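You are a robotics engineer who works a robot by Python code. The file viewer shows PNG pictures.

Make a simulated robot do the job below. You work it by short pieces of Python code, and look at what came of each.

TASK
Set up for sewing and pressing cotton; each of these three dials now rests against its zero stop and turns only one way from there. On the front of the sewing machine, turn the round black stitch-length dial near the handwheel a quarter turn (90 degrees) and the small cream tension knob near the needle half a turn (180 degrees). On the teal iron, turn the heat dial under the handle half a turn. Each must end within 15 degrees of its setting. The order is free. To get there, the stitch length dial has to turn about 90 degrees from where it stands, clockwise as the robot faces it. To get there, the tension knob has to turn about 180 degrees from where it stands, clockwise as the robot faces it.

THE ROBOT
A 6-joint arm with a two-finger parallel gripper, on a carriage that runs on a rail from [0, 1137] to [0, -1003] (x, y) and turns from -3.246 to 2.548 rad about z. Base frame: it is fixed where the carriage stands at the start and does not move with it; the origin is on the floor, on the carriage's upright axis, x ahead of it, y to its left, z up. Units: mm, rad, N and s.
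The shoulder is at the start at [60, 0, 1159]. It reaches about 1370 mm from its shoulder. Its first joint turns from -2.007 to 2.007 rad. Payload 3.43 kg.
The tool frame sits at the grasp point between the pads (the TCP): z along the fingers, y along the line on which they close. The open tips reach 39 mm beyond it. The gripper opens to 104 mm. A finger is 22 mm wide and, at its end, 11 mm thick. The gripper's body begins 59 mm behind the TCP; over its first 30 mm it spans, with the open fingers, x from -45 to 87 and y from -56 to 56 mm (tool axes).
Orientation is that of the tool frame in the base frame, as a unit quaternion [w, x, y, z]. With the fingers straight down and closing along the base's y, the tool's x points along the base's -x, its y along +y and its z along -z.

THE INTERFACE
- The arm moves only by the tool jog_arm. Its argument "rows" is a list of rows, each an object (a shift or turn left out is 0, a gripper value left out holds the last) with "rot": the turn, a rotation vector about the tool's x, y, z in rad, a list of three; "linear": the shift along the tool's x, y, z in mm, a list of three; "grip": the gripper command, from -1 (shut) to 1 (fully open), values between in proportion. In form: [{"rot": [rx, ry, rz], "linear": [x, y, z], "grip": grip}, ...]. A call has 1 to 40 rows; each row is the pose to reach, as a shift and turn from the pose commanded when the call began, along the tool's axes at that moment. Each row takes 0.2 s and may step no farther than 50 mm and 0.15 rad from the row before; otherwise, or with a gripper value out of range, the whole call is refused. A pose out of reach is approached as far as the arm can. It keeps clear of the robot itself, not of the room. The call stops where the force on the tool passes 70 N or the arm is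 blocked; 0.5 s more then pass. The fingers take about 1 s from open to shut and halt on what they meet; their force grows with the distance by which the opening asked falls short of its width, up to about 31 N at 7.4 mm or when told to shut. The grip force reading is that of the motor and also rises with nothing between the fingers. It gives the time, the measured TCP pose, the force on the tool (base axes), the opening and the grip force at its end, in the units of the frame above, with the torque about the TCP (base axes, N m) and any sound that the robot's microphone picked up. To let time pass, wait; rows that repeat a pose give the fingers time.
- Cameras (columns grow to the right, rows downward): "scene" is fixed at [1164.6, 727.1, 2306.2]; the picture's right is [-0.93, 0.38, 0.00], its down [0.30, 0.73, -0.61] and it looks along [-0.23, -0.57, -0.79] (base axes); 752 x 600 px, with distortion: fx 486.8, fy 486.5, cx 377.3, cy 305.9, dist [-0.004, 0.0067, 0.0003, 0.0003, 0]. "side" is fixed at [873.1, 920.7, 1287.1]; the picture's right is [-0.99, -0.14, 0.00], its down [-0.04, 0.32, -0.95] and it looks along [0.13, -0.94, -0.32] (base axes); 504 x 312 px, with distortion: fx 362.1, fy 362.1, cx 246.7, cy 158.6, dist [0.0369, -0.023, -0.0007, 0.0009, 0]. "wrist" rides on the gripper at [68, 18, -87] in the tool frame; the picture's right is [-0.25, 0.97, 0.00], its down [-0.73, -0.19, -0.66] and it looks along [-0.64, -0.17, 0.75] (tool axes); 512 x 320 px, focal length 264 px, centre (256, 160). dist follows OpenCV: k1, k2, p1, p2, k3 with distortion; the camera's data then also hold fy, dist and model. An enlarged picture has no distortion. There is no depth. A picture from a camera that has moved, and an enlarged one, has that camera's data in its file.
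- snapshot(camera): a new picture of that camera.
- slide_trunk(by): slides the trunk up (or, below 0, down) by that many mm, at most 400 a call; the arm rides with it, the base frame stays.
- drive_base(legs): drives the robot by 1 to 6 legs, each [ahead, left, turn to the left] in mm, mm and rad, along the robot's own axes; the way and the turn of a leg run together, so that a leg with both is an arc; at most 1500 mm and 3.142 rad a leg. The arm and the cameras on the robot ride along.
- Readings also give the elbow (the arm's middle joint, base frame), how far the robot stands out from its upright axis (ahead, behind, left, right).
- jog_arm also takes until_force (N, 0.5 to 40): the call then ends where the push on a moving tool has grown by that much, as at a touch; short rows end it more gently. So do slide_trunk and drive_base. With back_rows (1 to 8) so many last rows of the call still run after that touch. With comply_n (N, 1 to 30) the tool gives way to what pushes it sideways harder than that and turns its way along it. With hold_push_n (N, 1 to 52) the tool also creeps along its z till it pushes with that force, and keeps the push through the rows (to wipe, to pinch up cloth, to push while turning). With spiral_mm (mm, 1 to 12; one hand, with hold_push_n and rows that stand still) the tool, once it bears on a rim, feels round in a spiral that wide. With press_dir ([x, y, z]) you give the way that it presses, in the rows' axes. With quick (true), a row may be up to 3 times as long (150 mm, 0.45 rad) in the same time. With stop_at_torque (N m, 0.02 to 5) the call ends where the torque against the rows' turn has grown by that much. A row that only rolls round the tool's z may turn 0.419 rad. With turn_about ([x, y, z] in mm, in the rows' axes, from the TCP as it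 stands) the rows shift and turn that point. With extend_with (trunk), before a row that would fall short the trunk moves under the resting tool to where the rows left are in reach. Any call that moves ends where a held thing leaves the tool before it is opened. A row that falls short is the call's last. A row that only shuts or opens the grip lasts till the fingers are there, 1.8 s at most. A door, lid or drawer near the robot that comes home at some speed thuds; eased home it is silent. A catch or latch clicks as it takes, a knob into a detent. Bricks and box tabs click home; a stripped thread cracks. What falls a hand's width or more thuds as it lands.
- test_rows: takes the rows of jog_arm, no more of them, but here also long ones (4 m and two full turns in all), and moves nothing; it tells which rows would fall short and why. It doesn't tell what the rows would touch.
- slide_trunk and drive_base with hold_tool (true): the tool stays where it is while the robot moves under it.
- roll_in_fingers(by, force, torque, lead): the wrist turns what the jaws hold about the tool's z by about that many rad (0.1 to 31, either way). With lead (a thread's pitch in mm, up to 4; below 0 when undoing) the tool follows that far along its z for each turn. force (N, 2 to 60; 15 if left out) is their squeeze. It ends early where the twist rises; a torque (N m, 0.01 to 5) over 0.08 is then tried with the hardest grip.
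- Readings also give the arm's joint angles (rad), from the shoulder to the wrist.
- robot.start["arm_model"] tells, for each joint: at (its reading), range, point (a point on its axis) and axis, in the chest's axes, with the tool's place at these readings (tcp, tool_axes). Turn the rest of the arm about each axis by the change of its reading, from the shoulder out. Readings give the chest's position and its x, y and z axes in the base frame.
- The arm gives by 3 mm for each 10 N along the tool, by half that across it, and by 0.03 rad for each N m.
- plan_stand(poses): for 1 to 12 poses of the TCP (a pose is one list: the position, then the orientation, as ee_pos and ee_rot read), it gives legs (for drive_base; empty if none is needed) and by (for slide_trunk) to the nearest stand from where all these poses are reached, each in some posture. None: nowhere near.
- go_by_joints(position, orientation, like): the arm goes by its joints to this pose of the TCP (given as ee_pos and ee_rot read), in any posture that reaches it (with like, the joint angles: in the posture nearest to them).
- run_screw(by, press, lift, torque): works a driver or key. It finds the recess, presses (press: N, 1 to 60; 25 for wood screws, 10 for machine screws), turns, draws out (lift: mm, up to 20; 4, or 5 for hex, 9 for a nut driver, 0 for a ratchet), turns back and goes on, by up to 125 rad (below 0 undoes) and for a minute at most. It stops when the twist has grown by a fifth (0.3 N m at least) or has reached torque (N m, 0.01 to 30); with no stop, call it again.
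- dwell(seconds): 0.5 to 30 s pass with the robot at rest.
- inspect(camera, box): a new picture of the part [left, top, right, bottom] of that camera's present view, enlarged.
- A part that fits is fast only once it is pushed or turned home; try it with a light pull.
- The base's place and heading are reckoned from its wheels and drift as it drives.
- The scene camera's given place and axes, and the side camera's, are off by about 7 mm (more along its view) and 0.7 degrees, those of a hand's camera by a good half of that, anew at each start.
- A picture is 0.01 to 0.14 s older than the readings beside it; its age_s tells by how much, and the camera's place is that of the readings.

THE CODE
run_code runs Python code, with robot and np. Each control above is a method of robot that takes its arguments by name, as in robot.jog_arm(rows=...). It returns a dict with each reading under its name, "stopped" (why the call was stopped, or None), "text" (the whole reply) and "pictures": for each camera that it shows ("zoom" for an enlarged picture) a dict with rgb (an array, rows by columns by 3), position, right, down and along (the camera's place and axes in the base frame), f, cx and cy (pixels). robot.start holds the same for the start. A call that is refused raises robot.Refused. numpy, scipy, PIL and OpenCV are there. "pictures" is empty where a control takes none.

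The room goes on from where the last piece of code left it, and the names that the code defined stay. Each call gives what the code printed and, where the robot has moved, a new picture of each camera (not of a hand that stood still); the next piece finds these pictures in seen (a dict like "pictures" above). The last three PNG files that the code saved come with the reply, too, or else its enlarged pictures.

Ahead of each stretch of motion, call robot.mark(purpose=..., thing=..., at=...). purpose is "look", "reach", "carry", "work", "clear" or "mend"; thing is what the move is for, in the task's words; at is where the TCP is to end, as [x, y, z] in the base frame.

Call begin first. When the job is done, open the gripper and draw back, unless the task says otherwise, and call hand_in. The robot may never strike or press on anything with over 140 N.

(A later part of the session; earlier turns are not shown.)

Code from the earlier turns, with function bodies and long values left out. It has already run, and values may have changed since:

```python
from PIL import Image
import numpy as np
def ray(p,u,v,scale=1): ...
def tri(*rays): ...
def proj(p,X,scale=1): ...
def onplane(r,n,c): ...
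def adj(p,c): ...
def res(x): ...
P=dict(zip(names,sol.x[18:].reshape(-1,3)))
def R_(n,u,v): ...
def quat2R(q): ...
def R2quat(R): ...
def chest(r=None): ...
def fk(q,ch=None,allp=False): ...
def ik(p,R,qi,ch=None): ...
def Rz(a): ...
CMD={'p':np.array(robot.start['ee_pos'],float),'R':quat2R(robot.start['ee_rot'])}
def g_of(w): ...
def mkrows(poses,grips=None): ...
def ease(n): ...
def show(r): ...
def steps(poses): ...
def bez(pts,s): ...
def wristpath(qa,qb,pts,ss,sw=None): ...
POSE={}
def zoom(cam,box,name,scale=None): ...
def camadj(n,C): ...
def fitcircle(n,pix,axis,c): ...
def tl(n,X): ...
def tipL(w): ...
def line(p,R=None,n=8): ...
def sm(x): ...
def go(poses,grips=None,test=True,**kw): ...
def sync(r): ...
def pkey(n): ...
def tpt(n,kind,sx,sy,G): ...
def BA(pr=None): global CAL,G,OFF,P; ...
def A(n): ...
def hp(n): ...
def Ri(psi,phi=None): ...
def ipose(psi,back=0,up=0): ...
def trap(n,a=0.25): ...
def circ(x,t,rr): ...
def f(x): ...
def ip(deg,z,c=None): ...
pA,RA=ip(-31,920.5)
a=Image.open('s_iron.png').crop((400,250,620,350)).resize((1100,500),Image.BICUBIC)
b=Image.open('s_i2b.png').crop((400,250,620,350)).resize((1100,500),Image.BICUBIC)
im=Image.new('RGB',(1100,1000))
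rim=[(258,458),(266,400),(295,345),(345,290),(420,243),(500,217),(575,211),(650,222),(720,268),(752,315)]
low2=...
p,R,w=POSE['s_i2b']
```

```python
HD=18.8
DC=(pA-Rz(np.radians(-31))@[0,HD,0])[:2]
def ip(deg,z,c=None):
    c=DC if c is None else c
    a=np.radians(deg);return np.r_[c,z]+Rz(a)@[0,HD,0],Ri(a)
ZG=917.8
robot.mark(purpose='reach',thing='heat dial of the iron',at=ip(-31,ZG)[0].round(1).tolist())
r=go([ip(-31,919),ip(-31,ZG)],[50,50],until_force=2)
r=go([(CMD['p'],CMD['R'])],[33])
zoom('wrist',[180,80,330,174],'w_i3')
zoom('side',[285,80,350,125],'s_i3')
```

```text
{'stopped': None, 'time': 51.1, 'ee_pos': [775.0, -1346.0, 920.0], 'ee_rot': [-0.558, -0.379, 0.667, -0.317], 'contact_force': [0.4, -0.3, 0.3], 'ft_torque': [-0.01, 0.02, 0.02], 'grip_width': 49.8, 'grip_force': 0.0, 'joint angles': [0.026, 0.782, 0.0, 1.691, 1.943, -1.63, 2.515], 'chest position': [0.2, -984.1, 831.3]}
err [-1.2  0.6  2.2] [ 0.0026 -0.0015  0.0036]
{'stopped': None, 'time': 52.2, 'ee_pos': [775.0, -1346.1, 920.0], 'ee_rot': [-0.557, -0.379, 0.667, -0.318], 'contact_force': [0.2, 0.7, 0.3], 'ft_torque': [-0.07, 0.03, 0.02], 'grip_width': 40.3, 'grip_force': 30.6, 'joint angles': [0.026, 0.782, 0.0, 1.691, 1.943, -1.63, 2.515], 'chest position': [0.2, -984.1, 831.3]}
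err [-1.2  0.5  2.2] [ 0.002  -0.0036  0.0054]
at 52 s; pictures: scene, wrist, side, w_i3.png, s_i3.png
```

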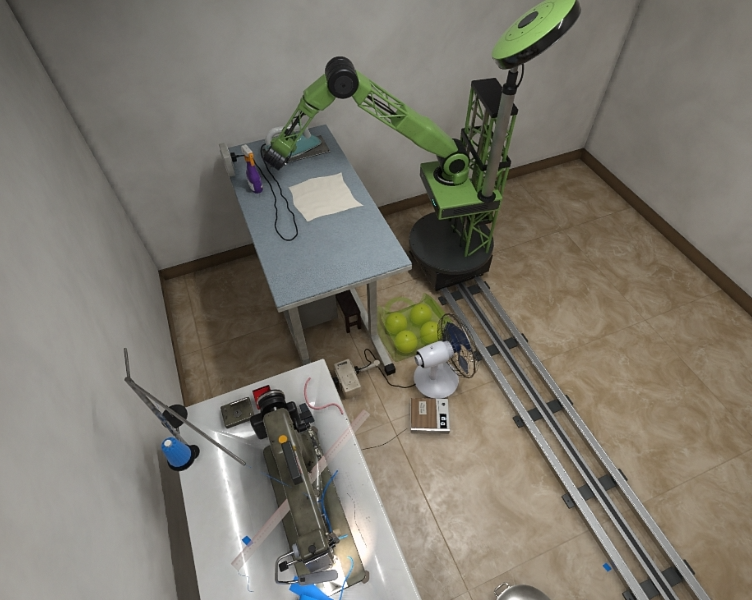

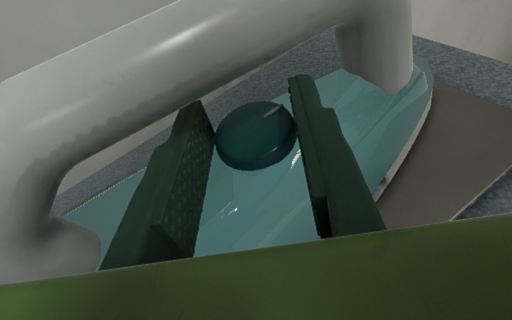

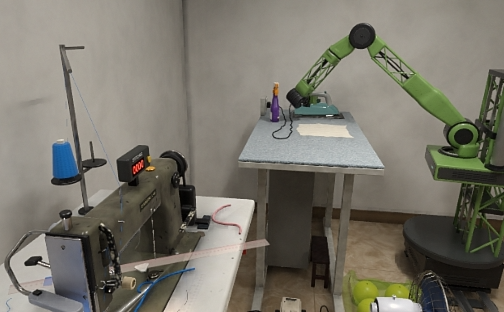

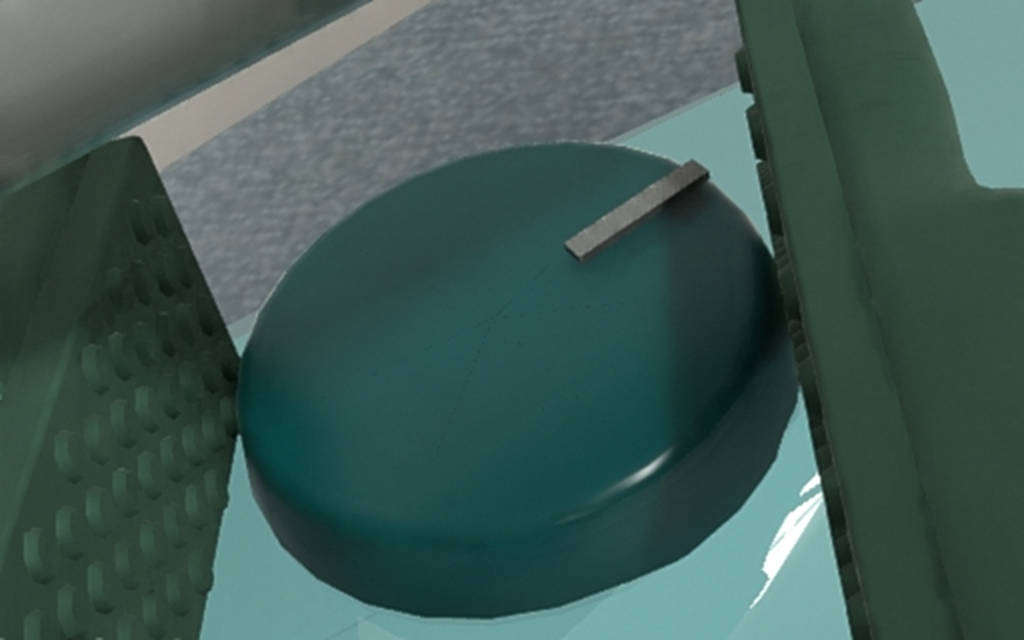

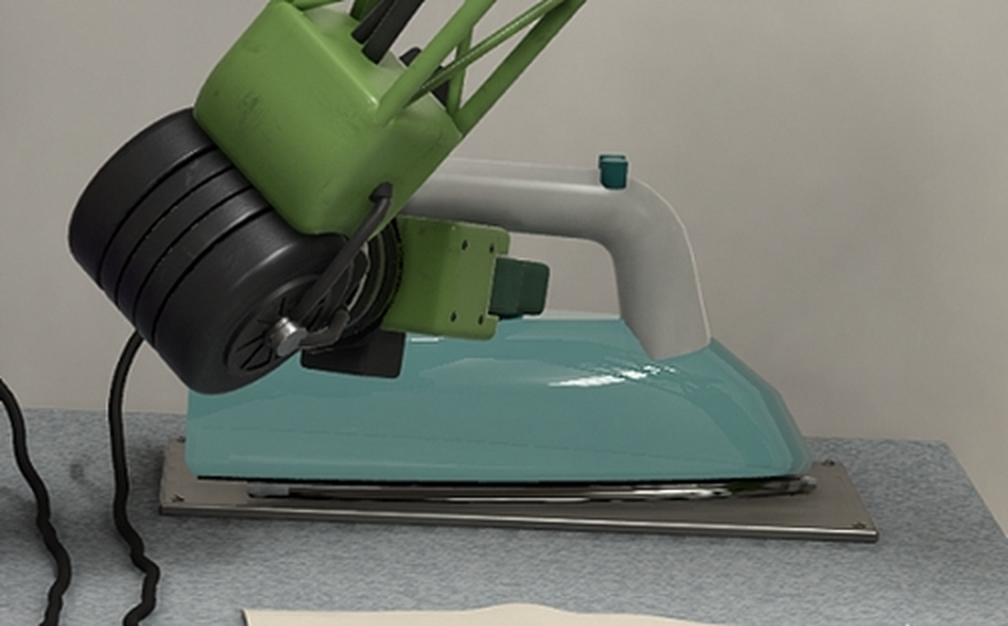

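```python
robot.mark(purpose='work',thing='heat dial of the iron',at=ip(29,ZG)[0].round(1).tolist())
r=go([ip(-31+a,ZG) for a in (0.8,1.8,3,4.2,5.6,7)],stop_at_torque=0.15)
zoom('wrist',[180,80,330,174],'w_i4')
zoom('scene',[255,115,335,172],'c_i4')
```

```text
time: 53.1
ee_pos: [774.9, -1346.0, 920.0]
ee_rot: [-0.557, -0.38, 0.667, -0.318]
contact_force: [0.9, 0.4, 0.1]
ft_torque: [0.0, 0.0, -0.05]
grip_width: 40.3
grip_force: 31.1
joint angles: [0.026, 0.782, 0.0, 1.691, 1.943, -1.63, 2.515]
elbow: [567.1, -1099.4, 1287.9]
joints allow a turn about the tool's z of: [0.349, -5.411]
trunk travel left (down, up): [-447.0, 543.0]
robot x, y, heading: [-0.4, -981.5, -0.178]
stands out: [971.0, 546.0, 2338.0, 269.0]
chest position: [0.2, -984.1, 831.3]
chest axes: [[0.9844, -0.1758, 0.0], [0.1758, 0.9844, 0.0], [0.0, 0.0, 1.0]]
stopped in row 3: the torque grew by the amount asked; the commanded pose is now the measured one
{'stopped': 'stopped in row 3: the torque grew by the amount asked; the commanded pose is now the measured one', 'time': 53.1, 'ee_pos': [774.9, -1346.0, 920.0], 'ee_rot': [-0.557, -0.38, 0.667, -0.318], 'contact_force': [0.9, 0.4, 0.1], 'ft_torque': [0.0, 0.0, -0.05], 'grip_width': 40.3, 'grip_force': 31.1, 'joint angles': [0.026, 0.782, 0.0, 1.691, 1.943, -1.63, 2.515], 'chest position': [0.2, -984.1, 831.3]}
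err [ 0.8 -0.5  2.2] [ 0.0033 -0.0027 -0.1155]
at 53 s; pictures: scene, wrist, side, w_i4.png, c_i4.png
```

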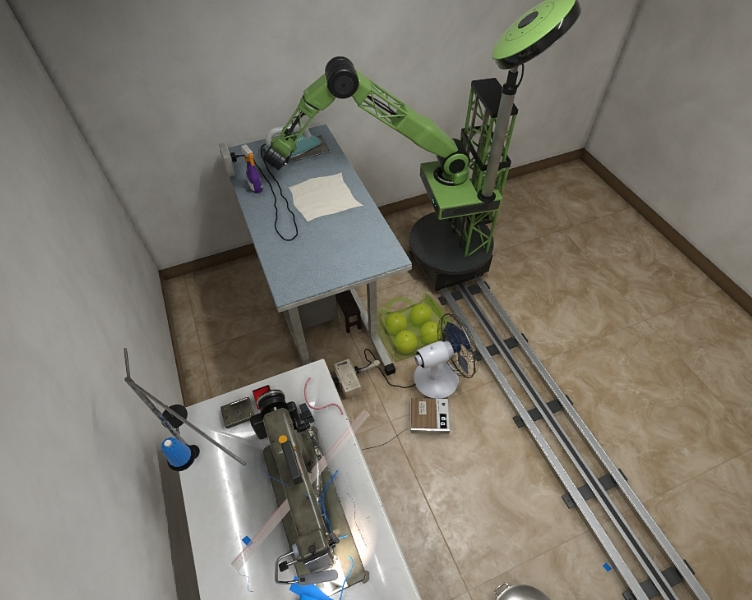

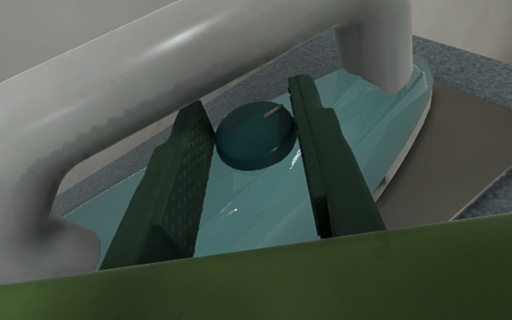

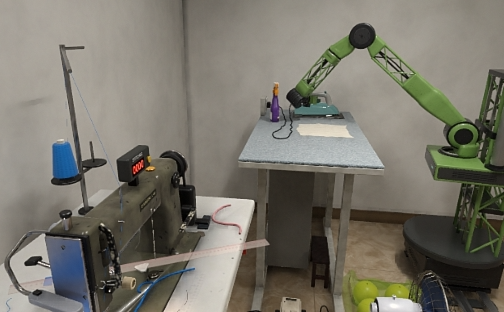

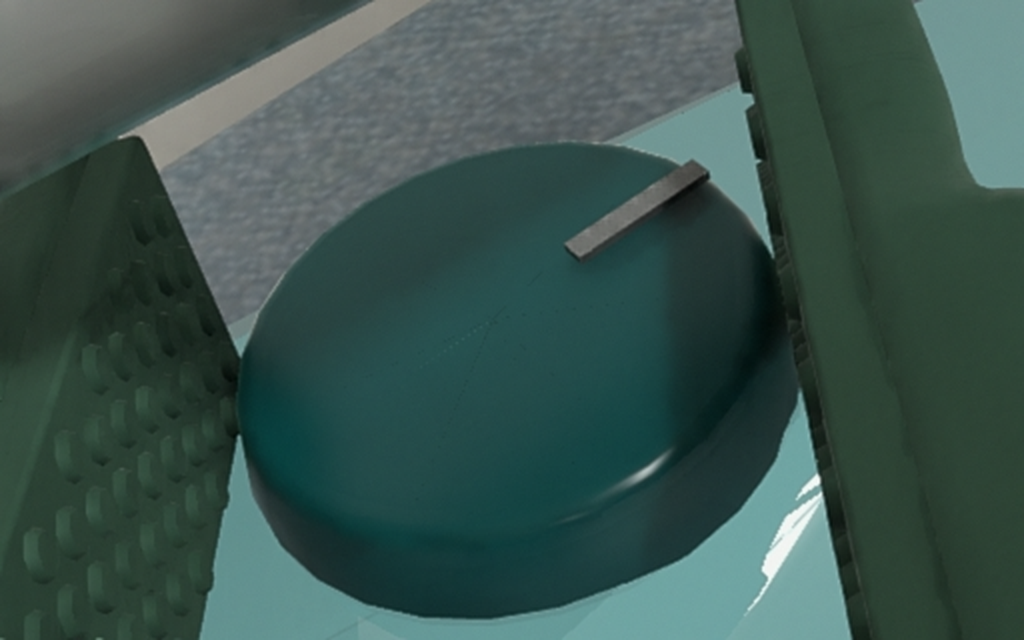

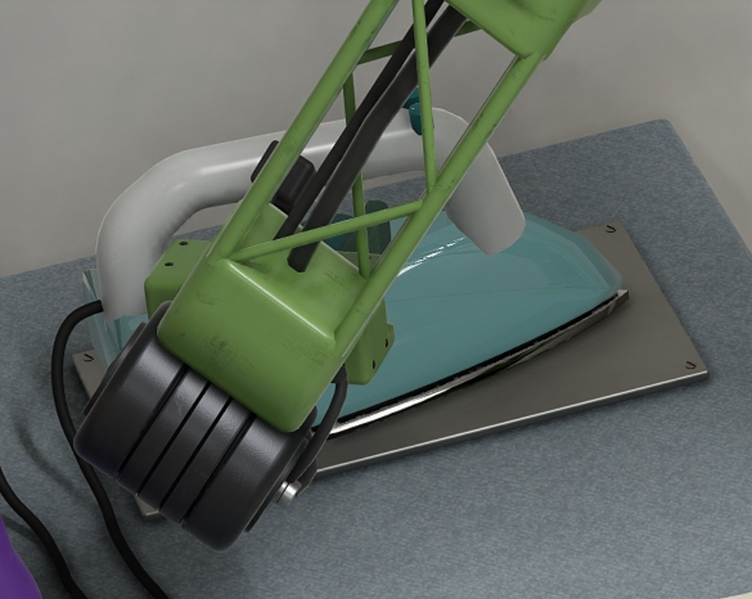

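```python
def psi_of(R): z=R[:,2];return np.degrees(np.arctan2(z[0],-z[1]))
def swing(ds):
    c=CMD['p']-Rz(np.radians(psi_of(CMD['R'])))@[0,HD,0]
    return [(c+Rz(np.radians(d))@(CMD['p']-c),Rz(np.radians(d))@CMD['R']) for d in ds]
print(psi_of(CMD['R']))
poses=swing([-0.8,-1.8,-3,-4])
robot.mark(purpose='work',thing='heat dial of the iron',at=poses[-1][0].round(1).tolist())
r=go(poses,stop_at_torque=0.15)
print(psi_of(quat2R(r['ee_rot'])))
zoom('wrist',[180,80,330,174],'w_i5')
zoom('scene',[255,115,335,172],'c_i5')
```

```text
-30.606459226429035
{'stopped': None, 'time': 54.2, 'ee_pos': [775.3, -1345.2, 918.6], 'ee_rot': [-0.567, -0.355, 0.681, -0.296], 'contact_force': [-0.4, 0.3, 0.3], 'ft_torque': [0.05, -0.01, -0.06], 'grip_width': 40.3, 'grip_force': 30.2, 'joint angles': [0.033, 0.796, 0.0, 1.651, 1.993, -1.676, 2.506], 'chest position': [0.2, -984.1, 831.3]}
err [-0.7  1.5 -1.4] [ 0.0028 -0.0015 -0.0051]
-34.90069583700468
at 54 s; pictures: scene, wrist, side, w_i5.png, c_i5.png
```

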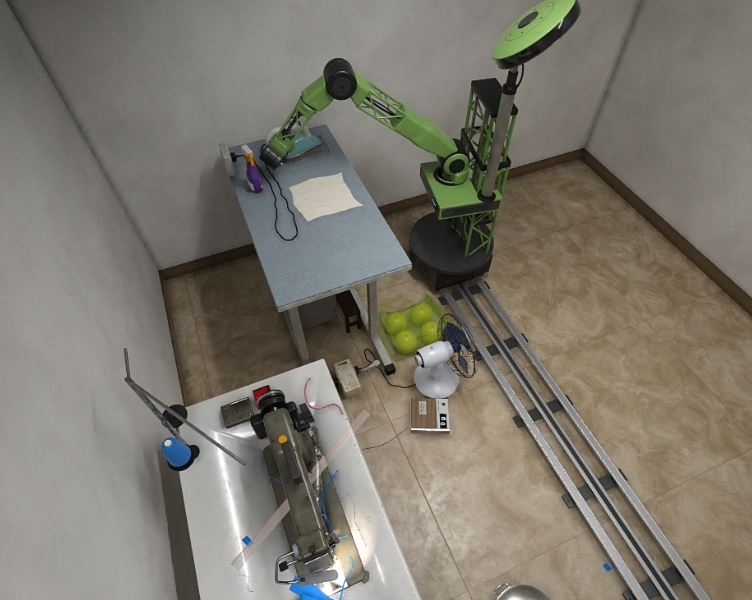

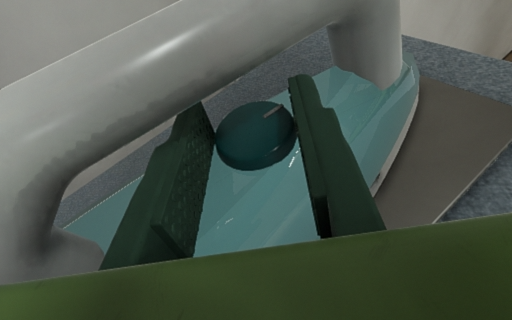

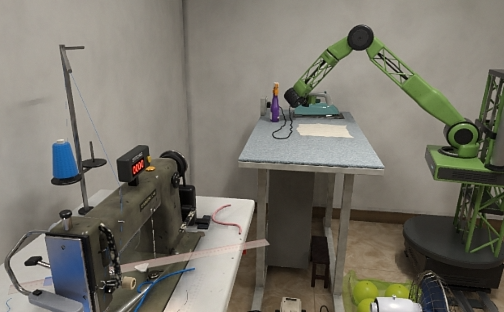

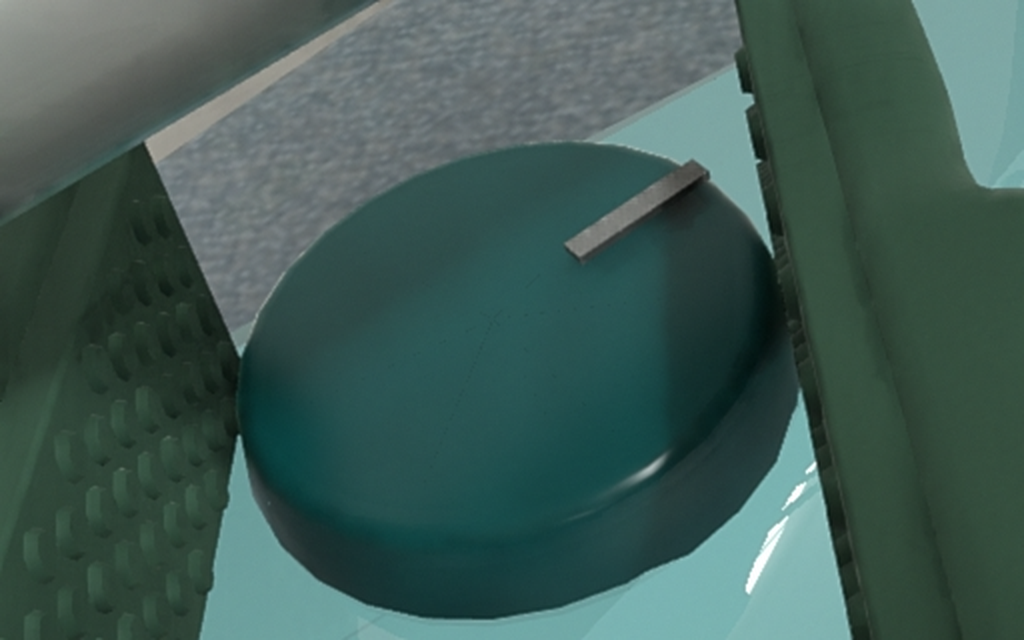

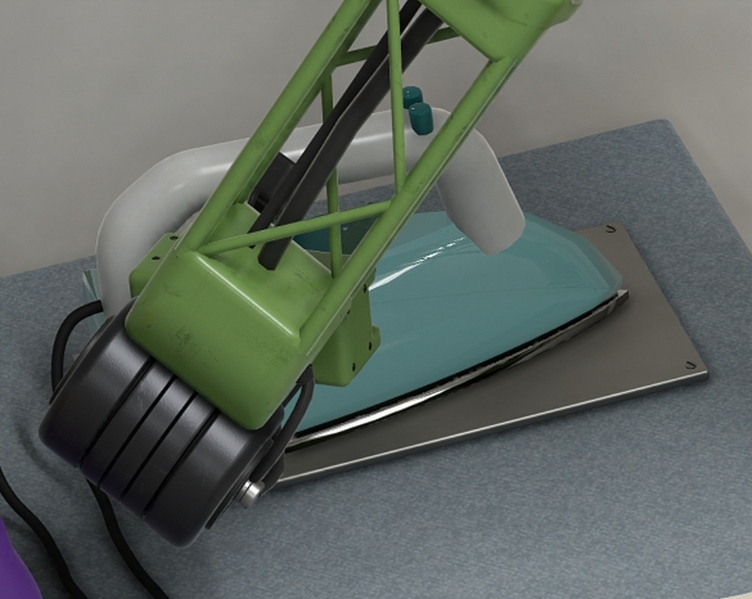

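```python
def regrip(to):
    d=to-psi_of(CMD['R']);poses=swing(d*trap(11,0.27))
    robot.mark(purpose='reach',thing='heat dial of the iron',at=poses[-1][0].round(1).tolist())
    r=go([(CMD['p'],CMD['R'])],[50])
    r=go(poses,until_force=4)
    assert r['stopped'] is None
    r=go([(CMD['p'],CMD['R'])],[33])
    assert 38<r['grip_width']<43 and r['grip_force']>15
def stroke(d):
    poses=swing(d*trap(13,0.27))
    robot.mark(purpose='work',thing='heat dial of the iron',at=poses[-1][0].round(1).tolist())
    return go(poses,stop_at_torque=0.3)
regrip(26.0)
zoom('wrist',[180,80,330,174],'w_i6')
r=stroke(-58.7)
zoom('wrist',[180,80,330,174],'w_i7')
zoom('scene',[255,115,335,172],'c_i7')
```

```text
{'stopped': None, 'time': 54.9, 'ee_pos': [775.3, -1345.3, 918.7], 'ee_rot': [-0.568, -0.355, 0.681, -0.297], 'contact_force': [0.1, -0.4, 0.0], 'ft_torque': [-0.01, 0.02, 0.01], 'grip_width': 49.4, 'grip_force': 0.0, 'joint angles': [0.033, 0.798, 0.0, 1.649, 1.995, -1.677, 2.506], 'chest position': [0.2, -984.1, 831.3]}
err [-0.7  1.4 -1.3] [ 0.0007 -0.0009 -0.0045]
{'stopped': None, 'time': 57.6, 'ee_pos': [757.9, -1343.8, 920.1], 'ee_rot': [0.34, 0.65, -0.409, 0.544], 'contact_force': [-0.2, 0.1, 0.1], 'ft_torque': [0.01, -0.02, 0.04], 'grip_width': 49.4, 'grip_force': 0.0, 'joint angles': [0.08, 0.6, 0.0, 2.196, 0.946, -1.178, 2.862], 'chest position': [0.1, -984.1, 831.3]}
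err [0.8 1.5 0.1] [ 0.0011 -0.0018 -0.0036]
{'stopped': None, 'time': 58.7, 'ee_pos': [755.8, -1344.9, 919.3], 'ee_rot': [0.339, 0.65, -0.406, 0.545], 'contact_force': [-1.0, -2.9, 0.7], 'ft_torque': [-0.04, 0.05, -0.04], 'grip_width': 40.4, 'grip_force': 29.9, 'joint angles': [0.084, 0.6, 0.0, 2.199, 0.935, -1.178, 2.866], 'chest position': [0.2, -984.2, 831.3]}
err [-1.3  0.4 -0.7] [-0.0017 -0.0019  0.0021]
{'stopped': None, 'time': 61.7, 'ee_pos': [775.0, -1345.8, 918.9], 'ee_rot': [-0.564, -0.368, 0.673, -0.306], 'contact_force': [-3.0, 2.4, 4.3], 'ft_torque': [0.11, 0.28, -0.12], 'grip_width': 40.4, 'grip_force': 31.5, 'joint angles': [0.03, 0.789, 0.0, 1.672, 1.967, -1.656, 2.508], 'chest position': [0.1, -984.0, 831.4]}
err [-0.5  0.6 -1.1] [ 0.0012  0.0041 -0.0018]
at 62 s; pictures: scene, wrist, side, w_i6.png, w_i7.png, c_i7.png
```

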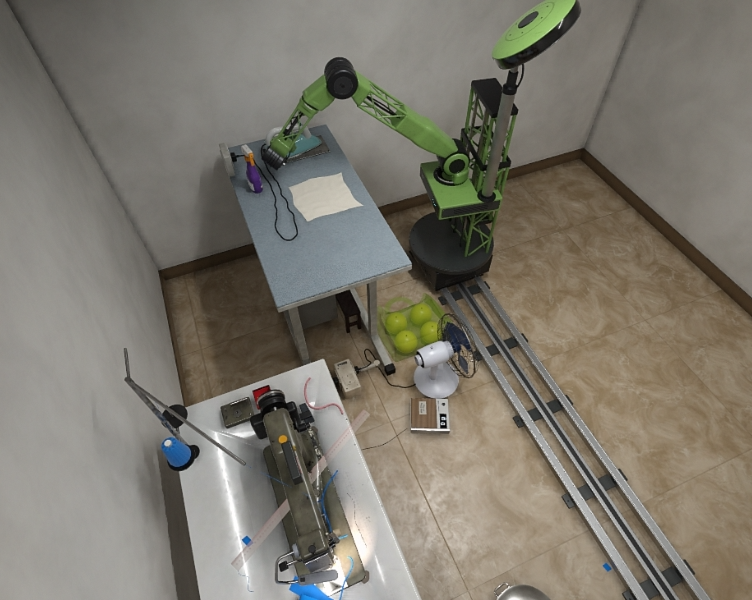

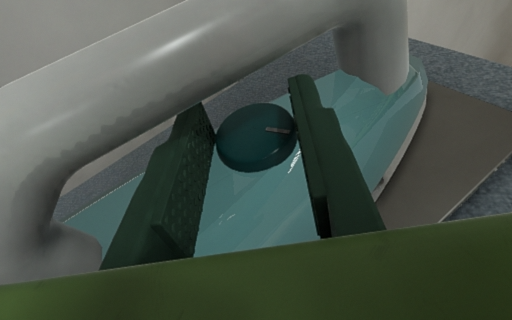

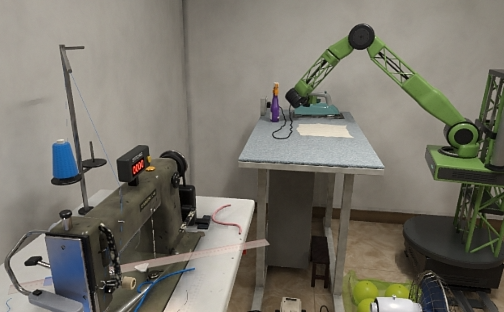

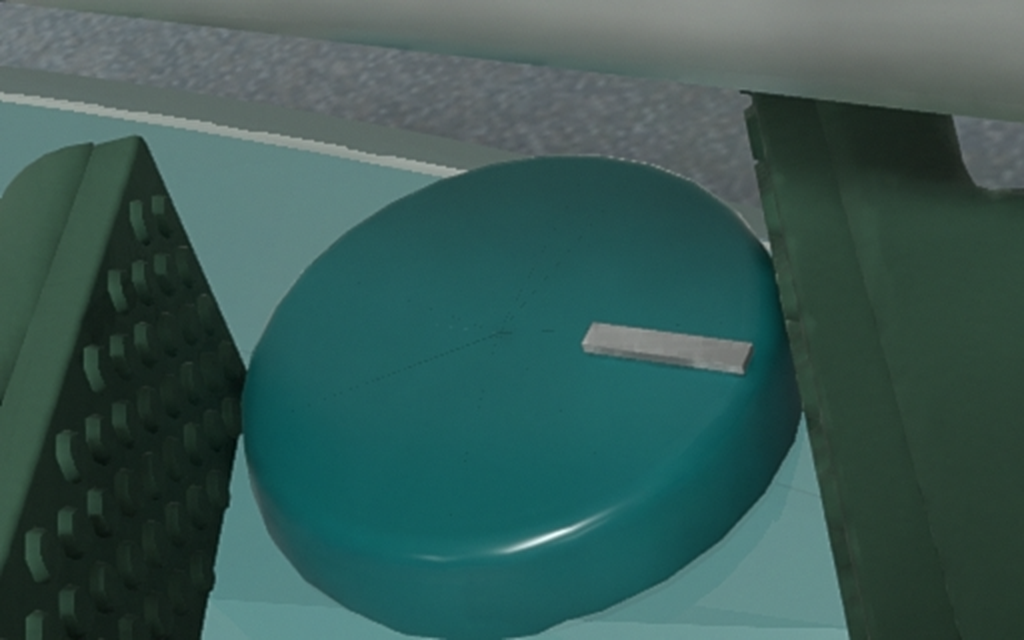

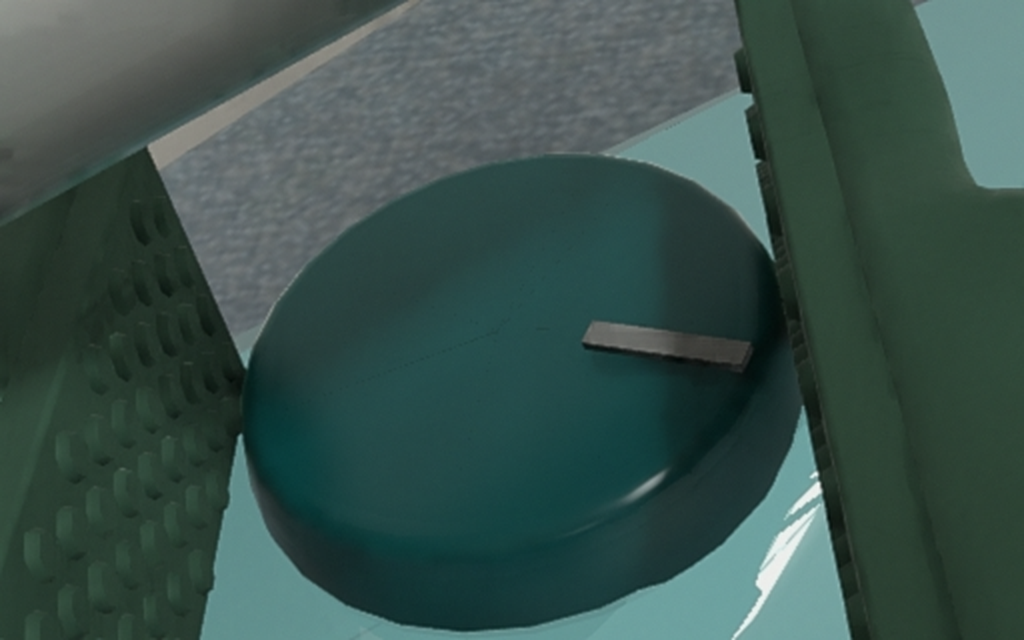

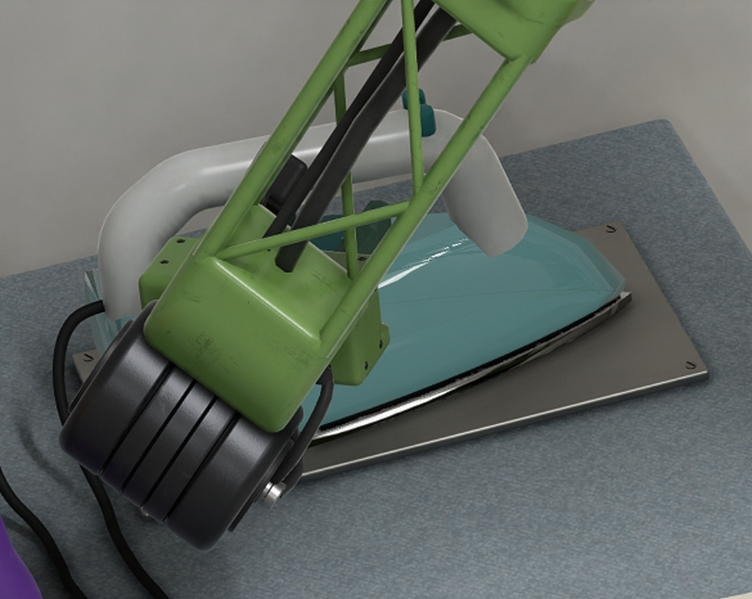

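```python
HD=19.9
regrip(26.0)
zoom('wrist',[180,85,330,179],'w_i8')
r=stroke(-58.7)
zoom('wrist',[180,85,330,179],'w_i9')
zoom('scene',[255,115,335,172],'c_i9')
```

```text
{'stopped': None, 'time': 62.7, 'ee_pos': [775.1, -1345.9, 918.9], 'ee_rot': [-0.565, -0.367, 0.673, -0.305], 'contact_force': [-0.2, 0.1, 0.0], 'ft_torque': [-0.01, 0.03, -0.01], 'grip_width': 49.6, 'grip_force': 0.0, 'joint angles': [0.03, 0.789, 0.0, 1.67, 1.969, -1.658, 2.508], 'chest position': [0.2, -984.1, 831.3]}
err [-0.4  0.5 -1.1] [ 0.0007  0.0056 -0.0049]
{'stopped': None, 'time': 65.4, 'ee_pos': [757.1, -1345.4, 918.1], 'ee_rot': [0.34, 0.65, -0.407, 0.545], 'contact_force': [-0.7, -0.8, -0.4], 'ft_torque': [-0.02, 0.02, 0.01], 'grip_width': 49.6, 'grip_force': 0.1, 'joint angles': [0.082, 0.6, 0.0, 2.201, 0.937, -1.182, 2.868], 'chest position': [0.1, -984.1, 831.3]}
err [ 1.1 -0.2 -1.9] [-0.0019 -0.0017 -0.0003]
{'stopped': None, 'time': 66.6, 'ee_pos': [757.1, -1345.6, 917.9], 'ee_rot': [0.34, 0.65, -0.407, 0.545], 'contact_force': [0.0, 0.1, -0.2], 'ft_torque': [-0.02, -0.04, -0.04], 'grip_width': 40.6, 'grip_force': 30.5, 'joint angles': [0.082, 0.6, 0.0, 2.201, 0.937, -1.182, 2.868], 'chest position': [0.2, -984.1, 831.3]}
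err [ 1.1 -0.4 -2.1] [-0.0019 -0.0017 -0.0003]
{'stopped': None, 'time': 69.5, 'ee_pos': [773.6, -1344.7, 918.8], 'ee_rot': [-0.563, -0.367, 0.675, -0.303], 'contact_force': [-3.7, 2.7, 1.1], 'ft_torque': [0.02, 0.01, -0.11], 'grip_width': 40.6, 'grip_force': 31.0, 'joint angles': [0.03, 0.789, 0.0, 1.669, 1.974, -1.656, 2.506], 'chest position': [0.2, -984.0, 831.3]}
heard: click
err [-1.9  1.7 -1.2] [ 0.0061  0.0021 -0.0074]
at 69 s; pictures: scene, wrist, side, w_i8.png, w_i9.png, c_i9.png
```

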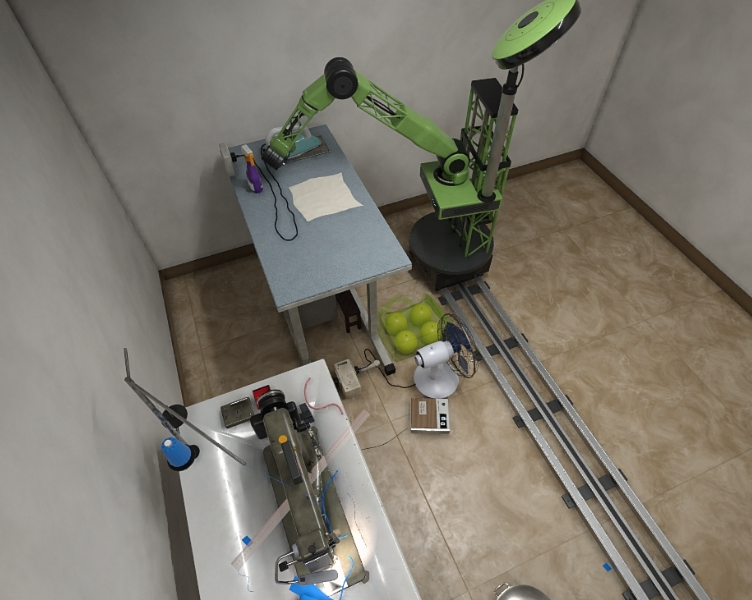

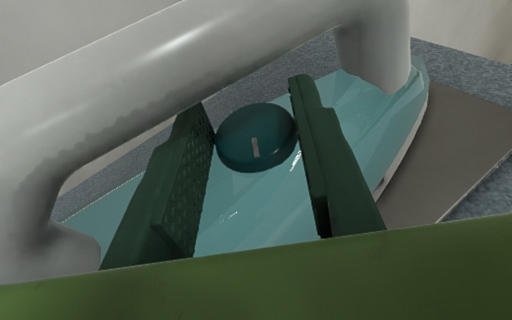

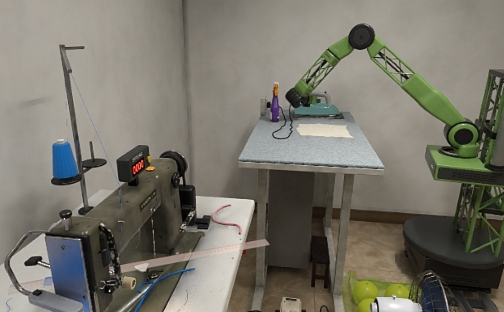

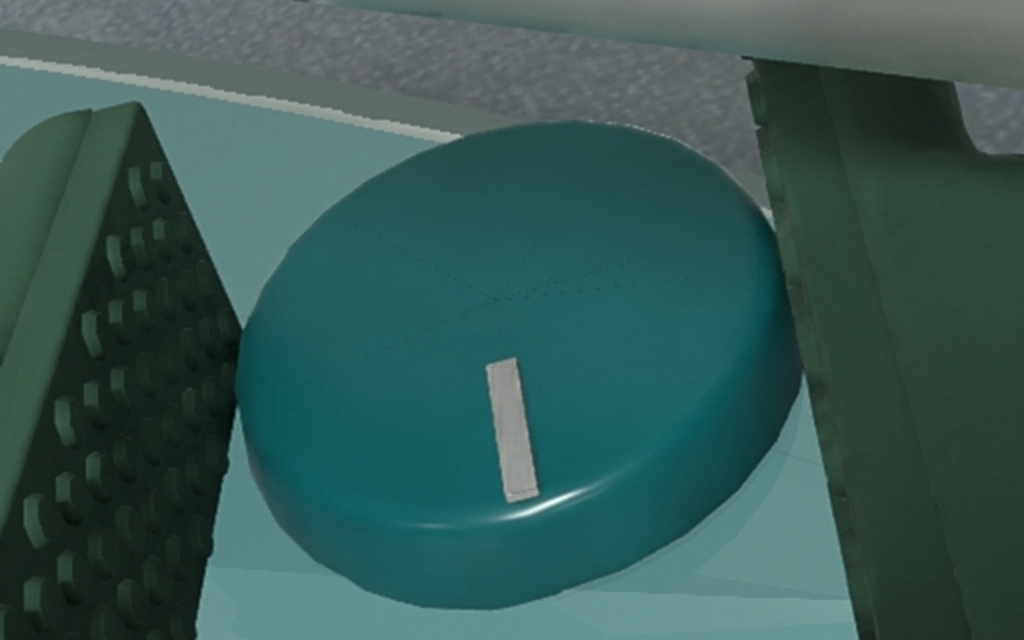

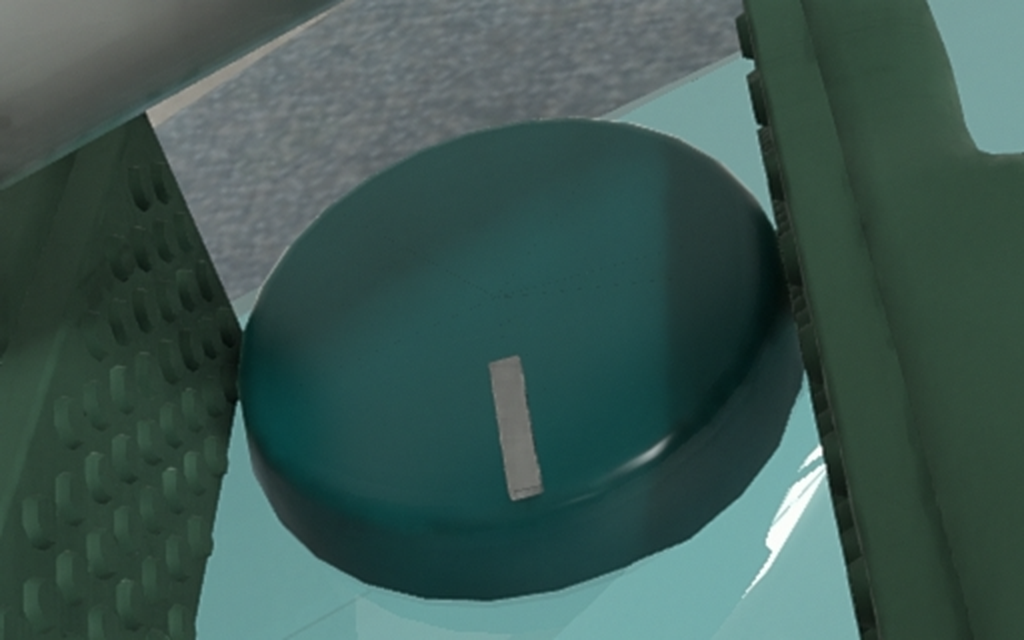

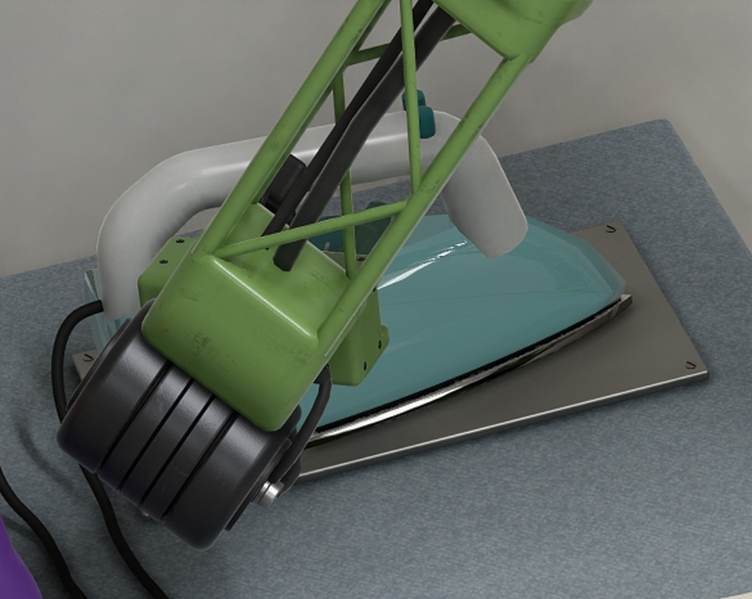

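```python
def mang(n,a,b,z=909.5):
    d=(lambda r:r[0]+r[1]*(z-r[0][2])/r[1][2])
    v=d(R_(n,*b))-d(R_(n,*a));return np.degrees(np.arctan2(v[1],v[0]))
a0=mang('w_i2b',(573,195),(701,114));a2=mang('w_i9',(505,359),(526,490))
done=(a0-a2)%360;print(a0,a2,done)
assert 115<done<128
regrip(26.0)
zoom('wrist',[180,85,330,179],'w_i10')
```

```text
178.3795726343677 61.18547849964818 117.1940941347195
{'stopped': None, 'time': 70.4, 'ee_pos': [773.6, -1344.8, 918.7], 'ee_rot': [-0.563, -0.367, 0.675, -0.303], 'contact_force': [-0.1, 0.8, 0.9], 'ft_torque': [0.01, 0.03, -0.03], 'grip_width': 50.2, 'grip_force': 0.0, 'joint angles': [0.03, 0.789, 0.0, 1.669, 1.976, -1.658, 2.506], 'chest position': [0.2, -984.1, 831.3]}
err [-1.9  1.6 -1.3] [ 0.0061  0.0021 -0.0074]
{'stopped': None, 'time': 73.1, 'ee_pos': [757.4, -1344.2, 919.9], 'ee_rot': [0.339, 0.649, -0.409, 0.544], 'contact_force': [-0.6, -1.0, 1.1], 'ft_torque': [-0.02, -0.02, -0.02], 'grip_width': 50.2, 'grip_force': 0.1, 'joint angles': [0.082, 0.6, 0.0, 2.197, 0.942, -1.176, 2.866], 'chest position': [0.2, -984.1, 831.3]}
err [ 1.4  1.  -0.1] [ 0.0017 -0.0037 -0.0033]
{'stopped': None, 'time': 74.4, 'ee_pos': [757.4, -1344.2, 920.1], 'ee_rot': [0.339, 0.649, -0.409, 0.544], 'contact_force': [0.0, -0.7, -0.6], 'ft_torque': [0.06, -0.04, 0.03], 'grip_width': 40.2, 'grip_force': 27.6, 'joint angles': [0.082, 0.6, 0.0, 2.197, 0.942, -1.176, 2.866], 'chest position': [0.2, -984.1, 831.3]}
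err [1.4 1.  0.1] [ 0.0017 -0.0037 -0.0033]
at 74 s; pictures: scene, wrist, side, w_i10.png
```

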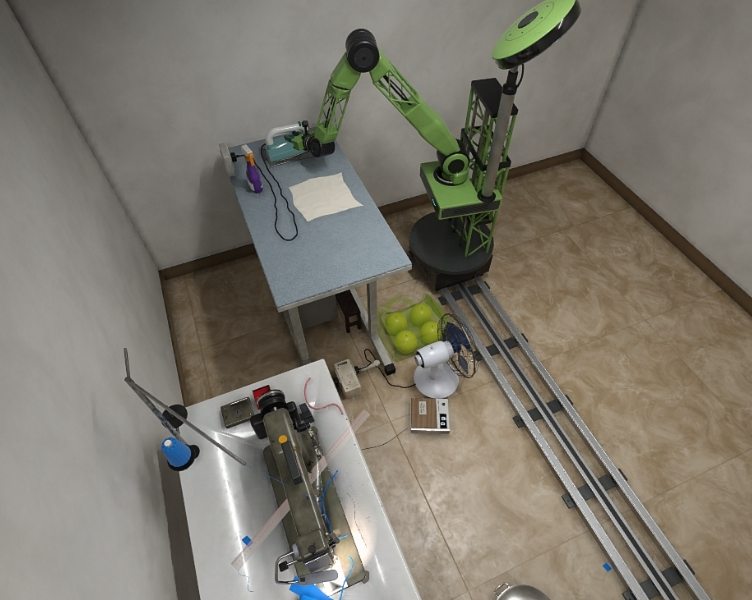

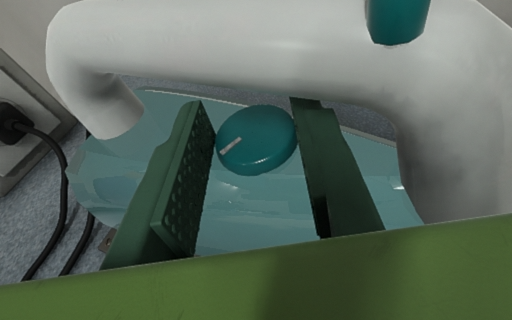

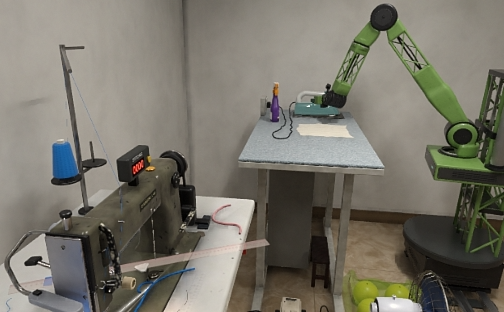

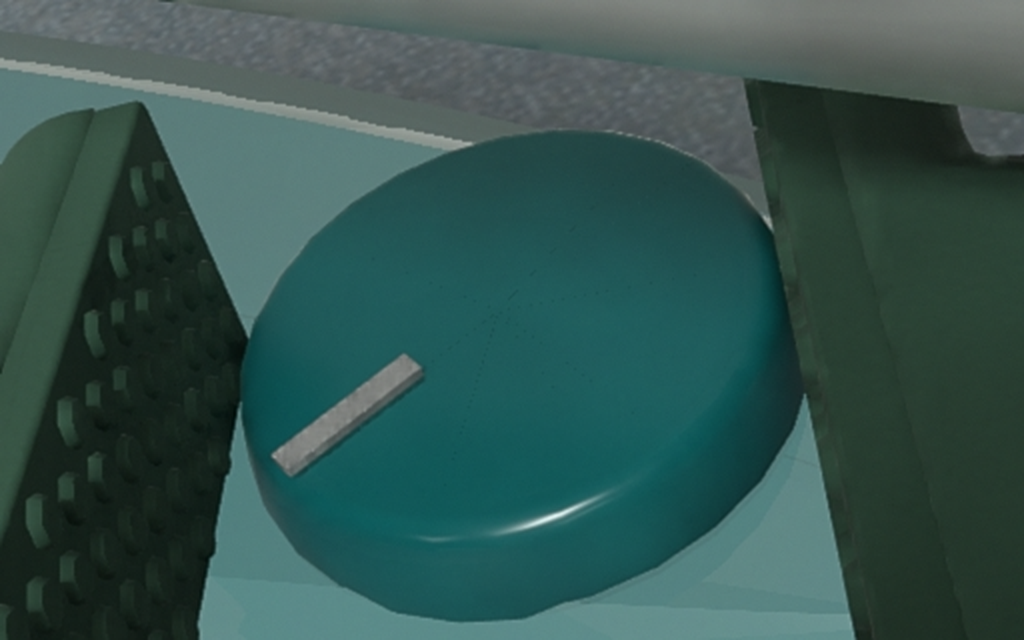

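```python
a0=mang('w_i2b',(564,191),(692,107));a3=mang('w_i10',(404,353),(271,455))
rest=180-(a0-a3)%360;print(a0,a3,rest)
r=stroke(-float(np.clip(rest,56,60.5)))
zoom('wrist',[180,85,330,179],'w_i11')
zoom('scene',[255,115,335,172],'c_i11')
```

```text
179.77192142145364 61.78494837532634 62.013026953872696
{'stopped': None, 'time': 77.2, 'ee_pos': [775.5, -1344.8, 920.9], 'ee_rot': [-0.568, -0.358, 0.679, -0.298], 'contact_force': [-3.1, 1.1, 3.4], 'ft_torque': [-0.05, -0.04, -0.11], 'grip_width': 40.2, 'grip_force': 27.1, 'joint angles': [0.033, 0.794, 0.0, 1.655, 1.991, -1.676, 2.505], 'chest position': [0.1, -984.0, 831.4]}
heard: click
err [-0.5  1.9  0.9] [0.0015 0.0025 0.0002]
at 77 s; pictures: scene, wrist, side, w_i11.png, c_i11.png
```

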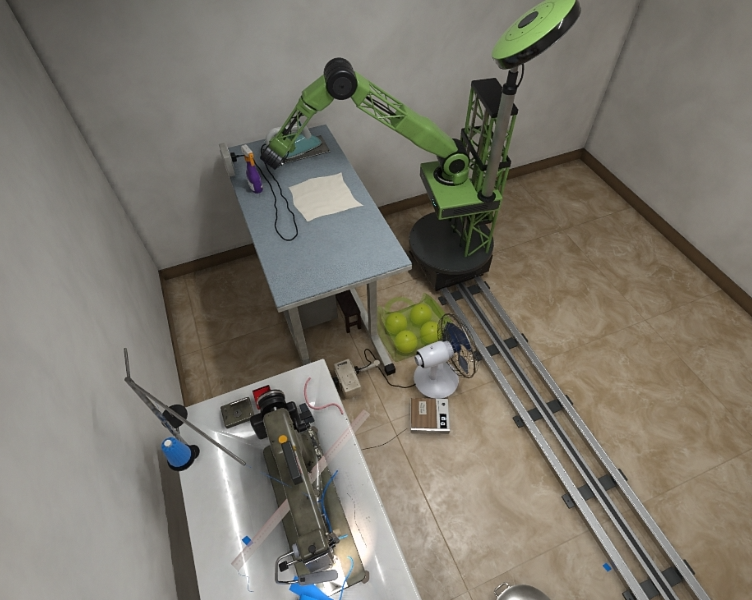

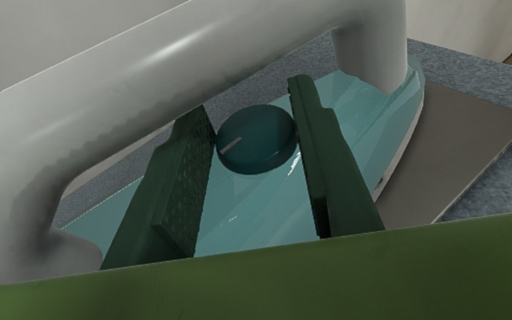

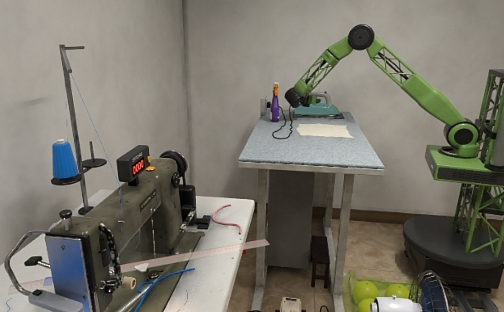

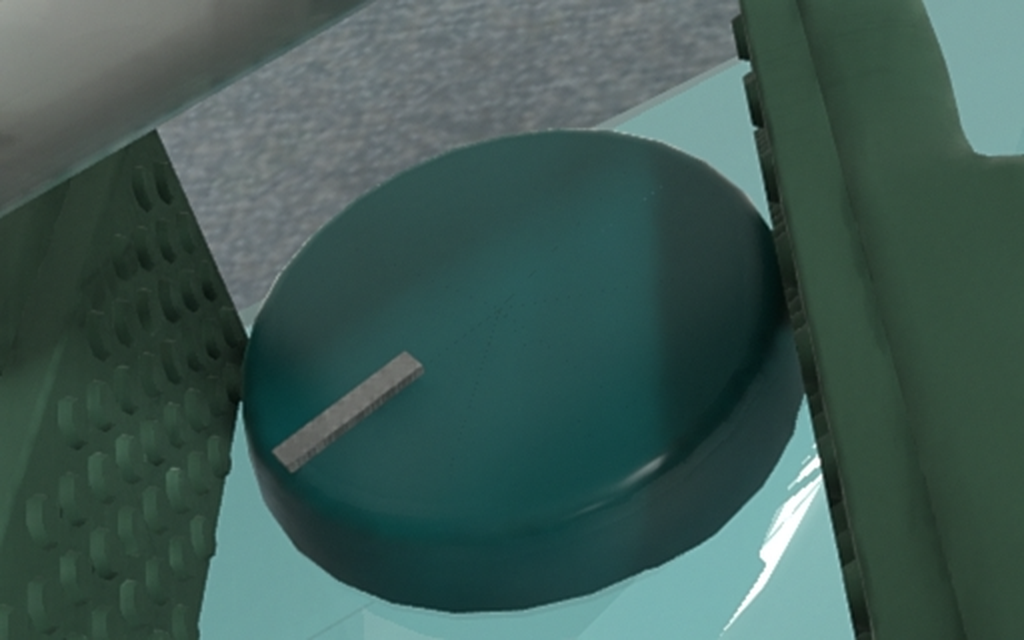

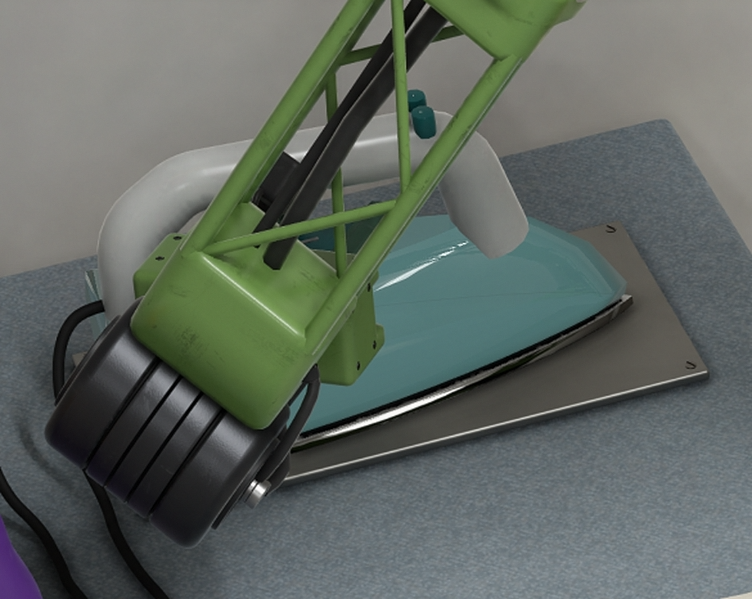

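```python
print((a0-mang('w_i11',(405,351),(272,452)))%360)
ps0=psi_of(CMD['R']);c=CMD['p']-Rz(np.radians(ps0))@[0,HD,0]
poses=[]
for s in ease(13):
    b,up=bez([[0,0],[70,0],[120,0],[125,130]],s);ps=ps0+(-8-ps0)*b/125
    poses.append((c+Rz(np.radians(ps))@[0,HD+b,up],Rz(np.radians(ps-ps0))@CMD['R']))
for p,R in poses: print((p+R@[11,-37,30]).round(0),(p-R[:,2]*214.5).round(0))
robot.mark(purpose='clear',thing='heat dial of the iron',at=poses[-1][0].round(0).tolist())
assert 'every row' in robot.test_rows(rows=mkrows(poses))['text']
r=go([(CMD['p'],CMD['R'])],[53])
r=go(poses,[53]*6+[104]*7)
zoom('scene',[275,130,305,154],'c_end')
zoom('side',[160,150,240,210],'s_end')
a=robot.start['pictures']['scene']['rgb'].astype(int);b=robot.snapshot(camera='scene')['pictures']['scene']['rgb'].astype(int)
Image.fromarray(np.clip(np.abs(a-b)*3,0,255).astype(np.uint8)).save('diff.png')
```

```text
178.3019198112278
[  791. -1390.   926.] [  895. -1168.   958.]
[  797. -1381.   926.] [  893. -1155.   958.]
[  805. -1367.   926.] [  889. -1137.   958.]
[  812. -1349.   927.] [  882. -1114.   960.]
[  818. -1330.   930.] [  872. -1090.   963.]
[  821. -1310.   937.] [  859. -1068.   969.]
[  821. -1293.   948.] [  846. -1048.   981.]
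[  821. -1278.   965.] [  835. -1033.   997.]
[  819. -1268.   986.] [  826. -1022.  1018.]
[  818. -1261.  1010.] [  819. -1016.  1042.]
[  818. -1258.  1032.] [  816. -1012.  1065.]
[  817. -1256.  1049.] [  815. -1011.  1082.]
[  817. -1256.  1056.] [  814. -1011.  1088.]
{'stopped': None, 'time': 78.3, 'ee_pos': [775.4, -1344.9, 920.9], 'ee_rot': [-0.568, -0.358, 0.679, -0.297], 'contact_force': [0.7, 0.6, -0.1], 'ft_torque': [0.02, 0.02, -0.01], 'grip_width': 53.5, 'grip_force': 0.1, 'joint angles': [0.033, 0.794, 0.0, 1.655, 1.991, -1.676, 2.505], 'chest position': [0.2, -984.1, 831.3]}
err [-0.6  1.8  0.9] [ 0.0029  0.0032 -0.0009]
{'stopped': None, 'time': 81.4, 'ee_pos': [785.0, -1217.1, 1049.2], 'ee_rot': [-0.484, -0.502, 0.581, -0.42], 'contact_force': [-0.1, -0.2, -0.3], 'ft_torque': [-0.03, -0.02, 0.01], 'grip_width': 104.1, 'grip_force': 0.0, 'joint angles': [-0.157, 0.562, 0.0, 1.826, 1.784, -1.524, 2.395], 'chest position': [0.2, -984.1, 831.3]}
err [ 0.1  2.5 -0.8] [ 0.0009 -0.0014 -0.0041]
at 81 s; pictures: scene, wrist, side, c_end.png, s_end.png, diff.png
```

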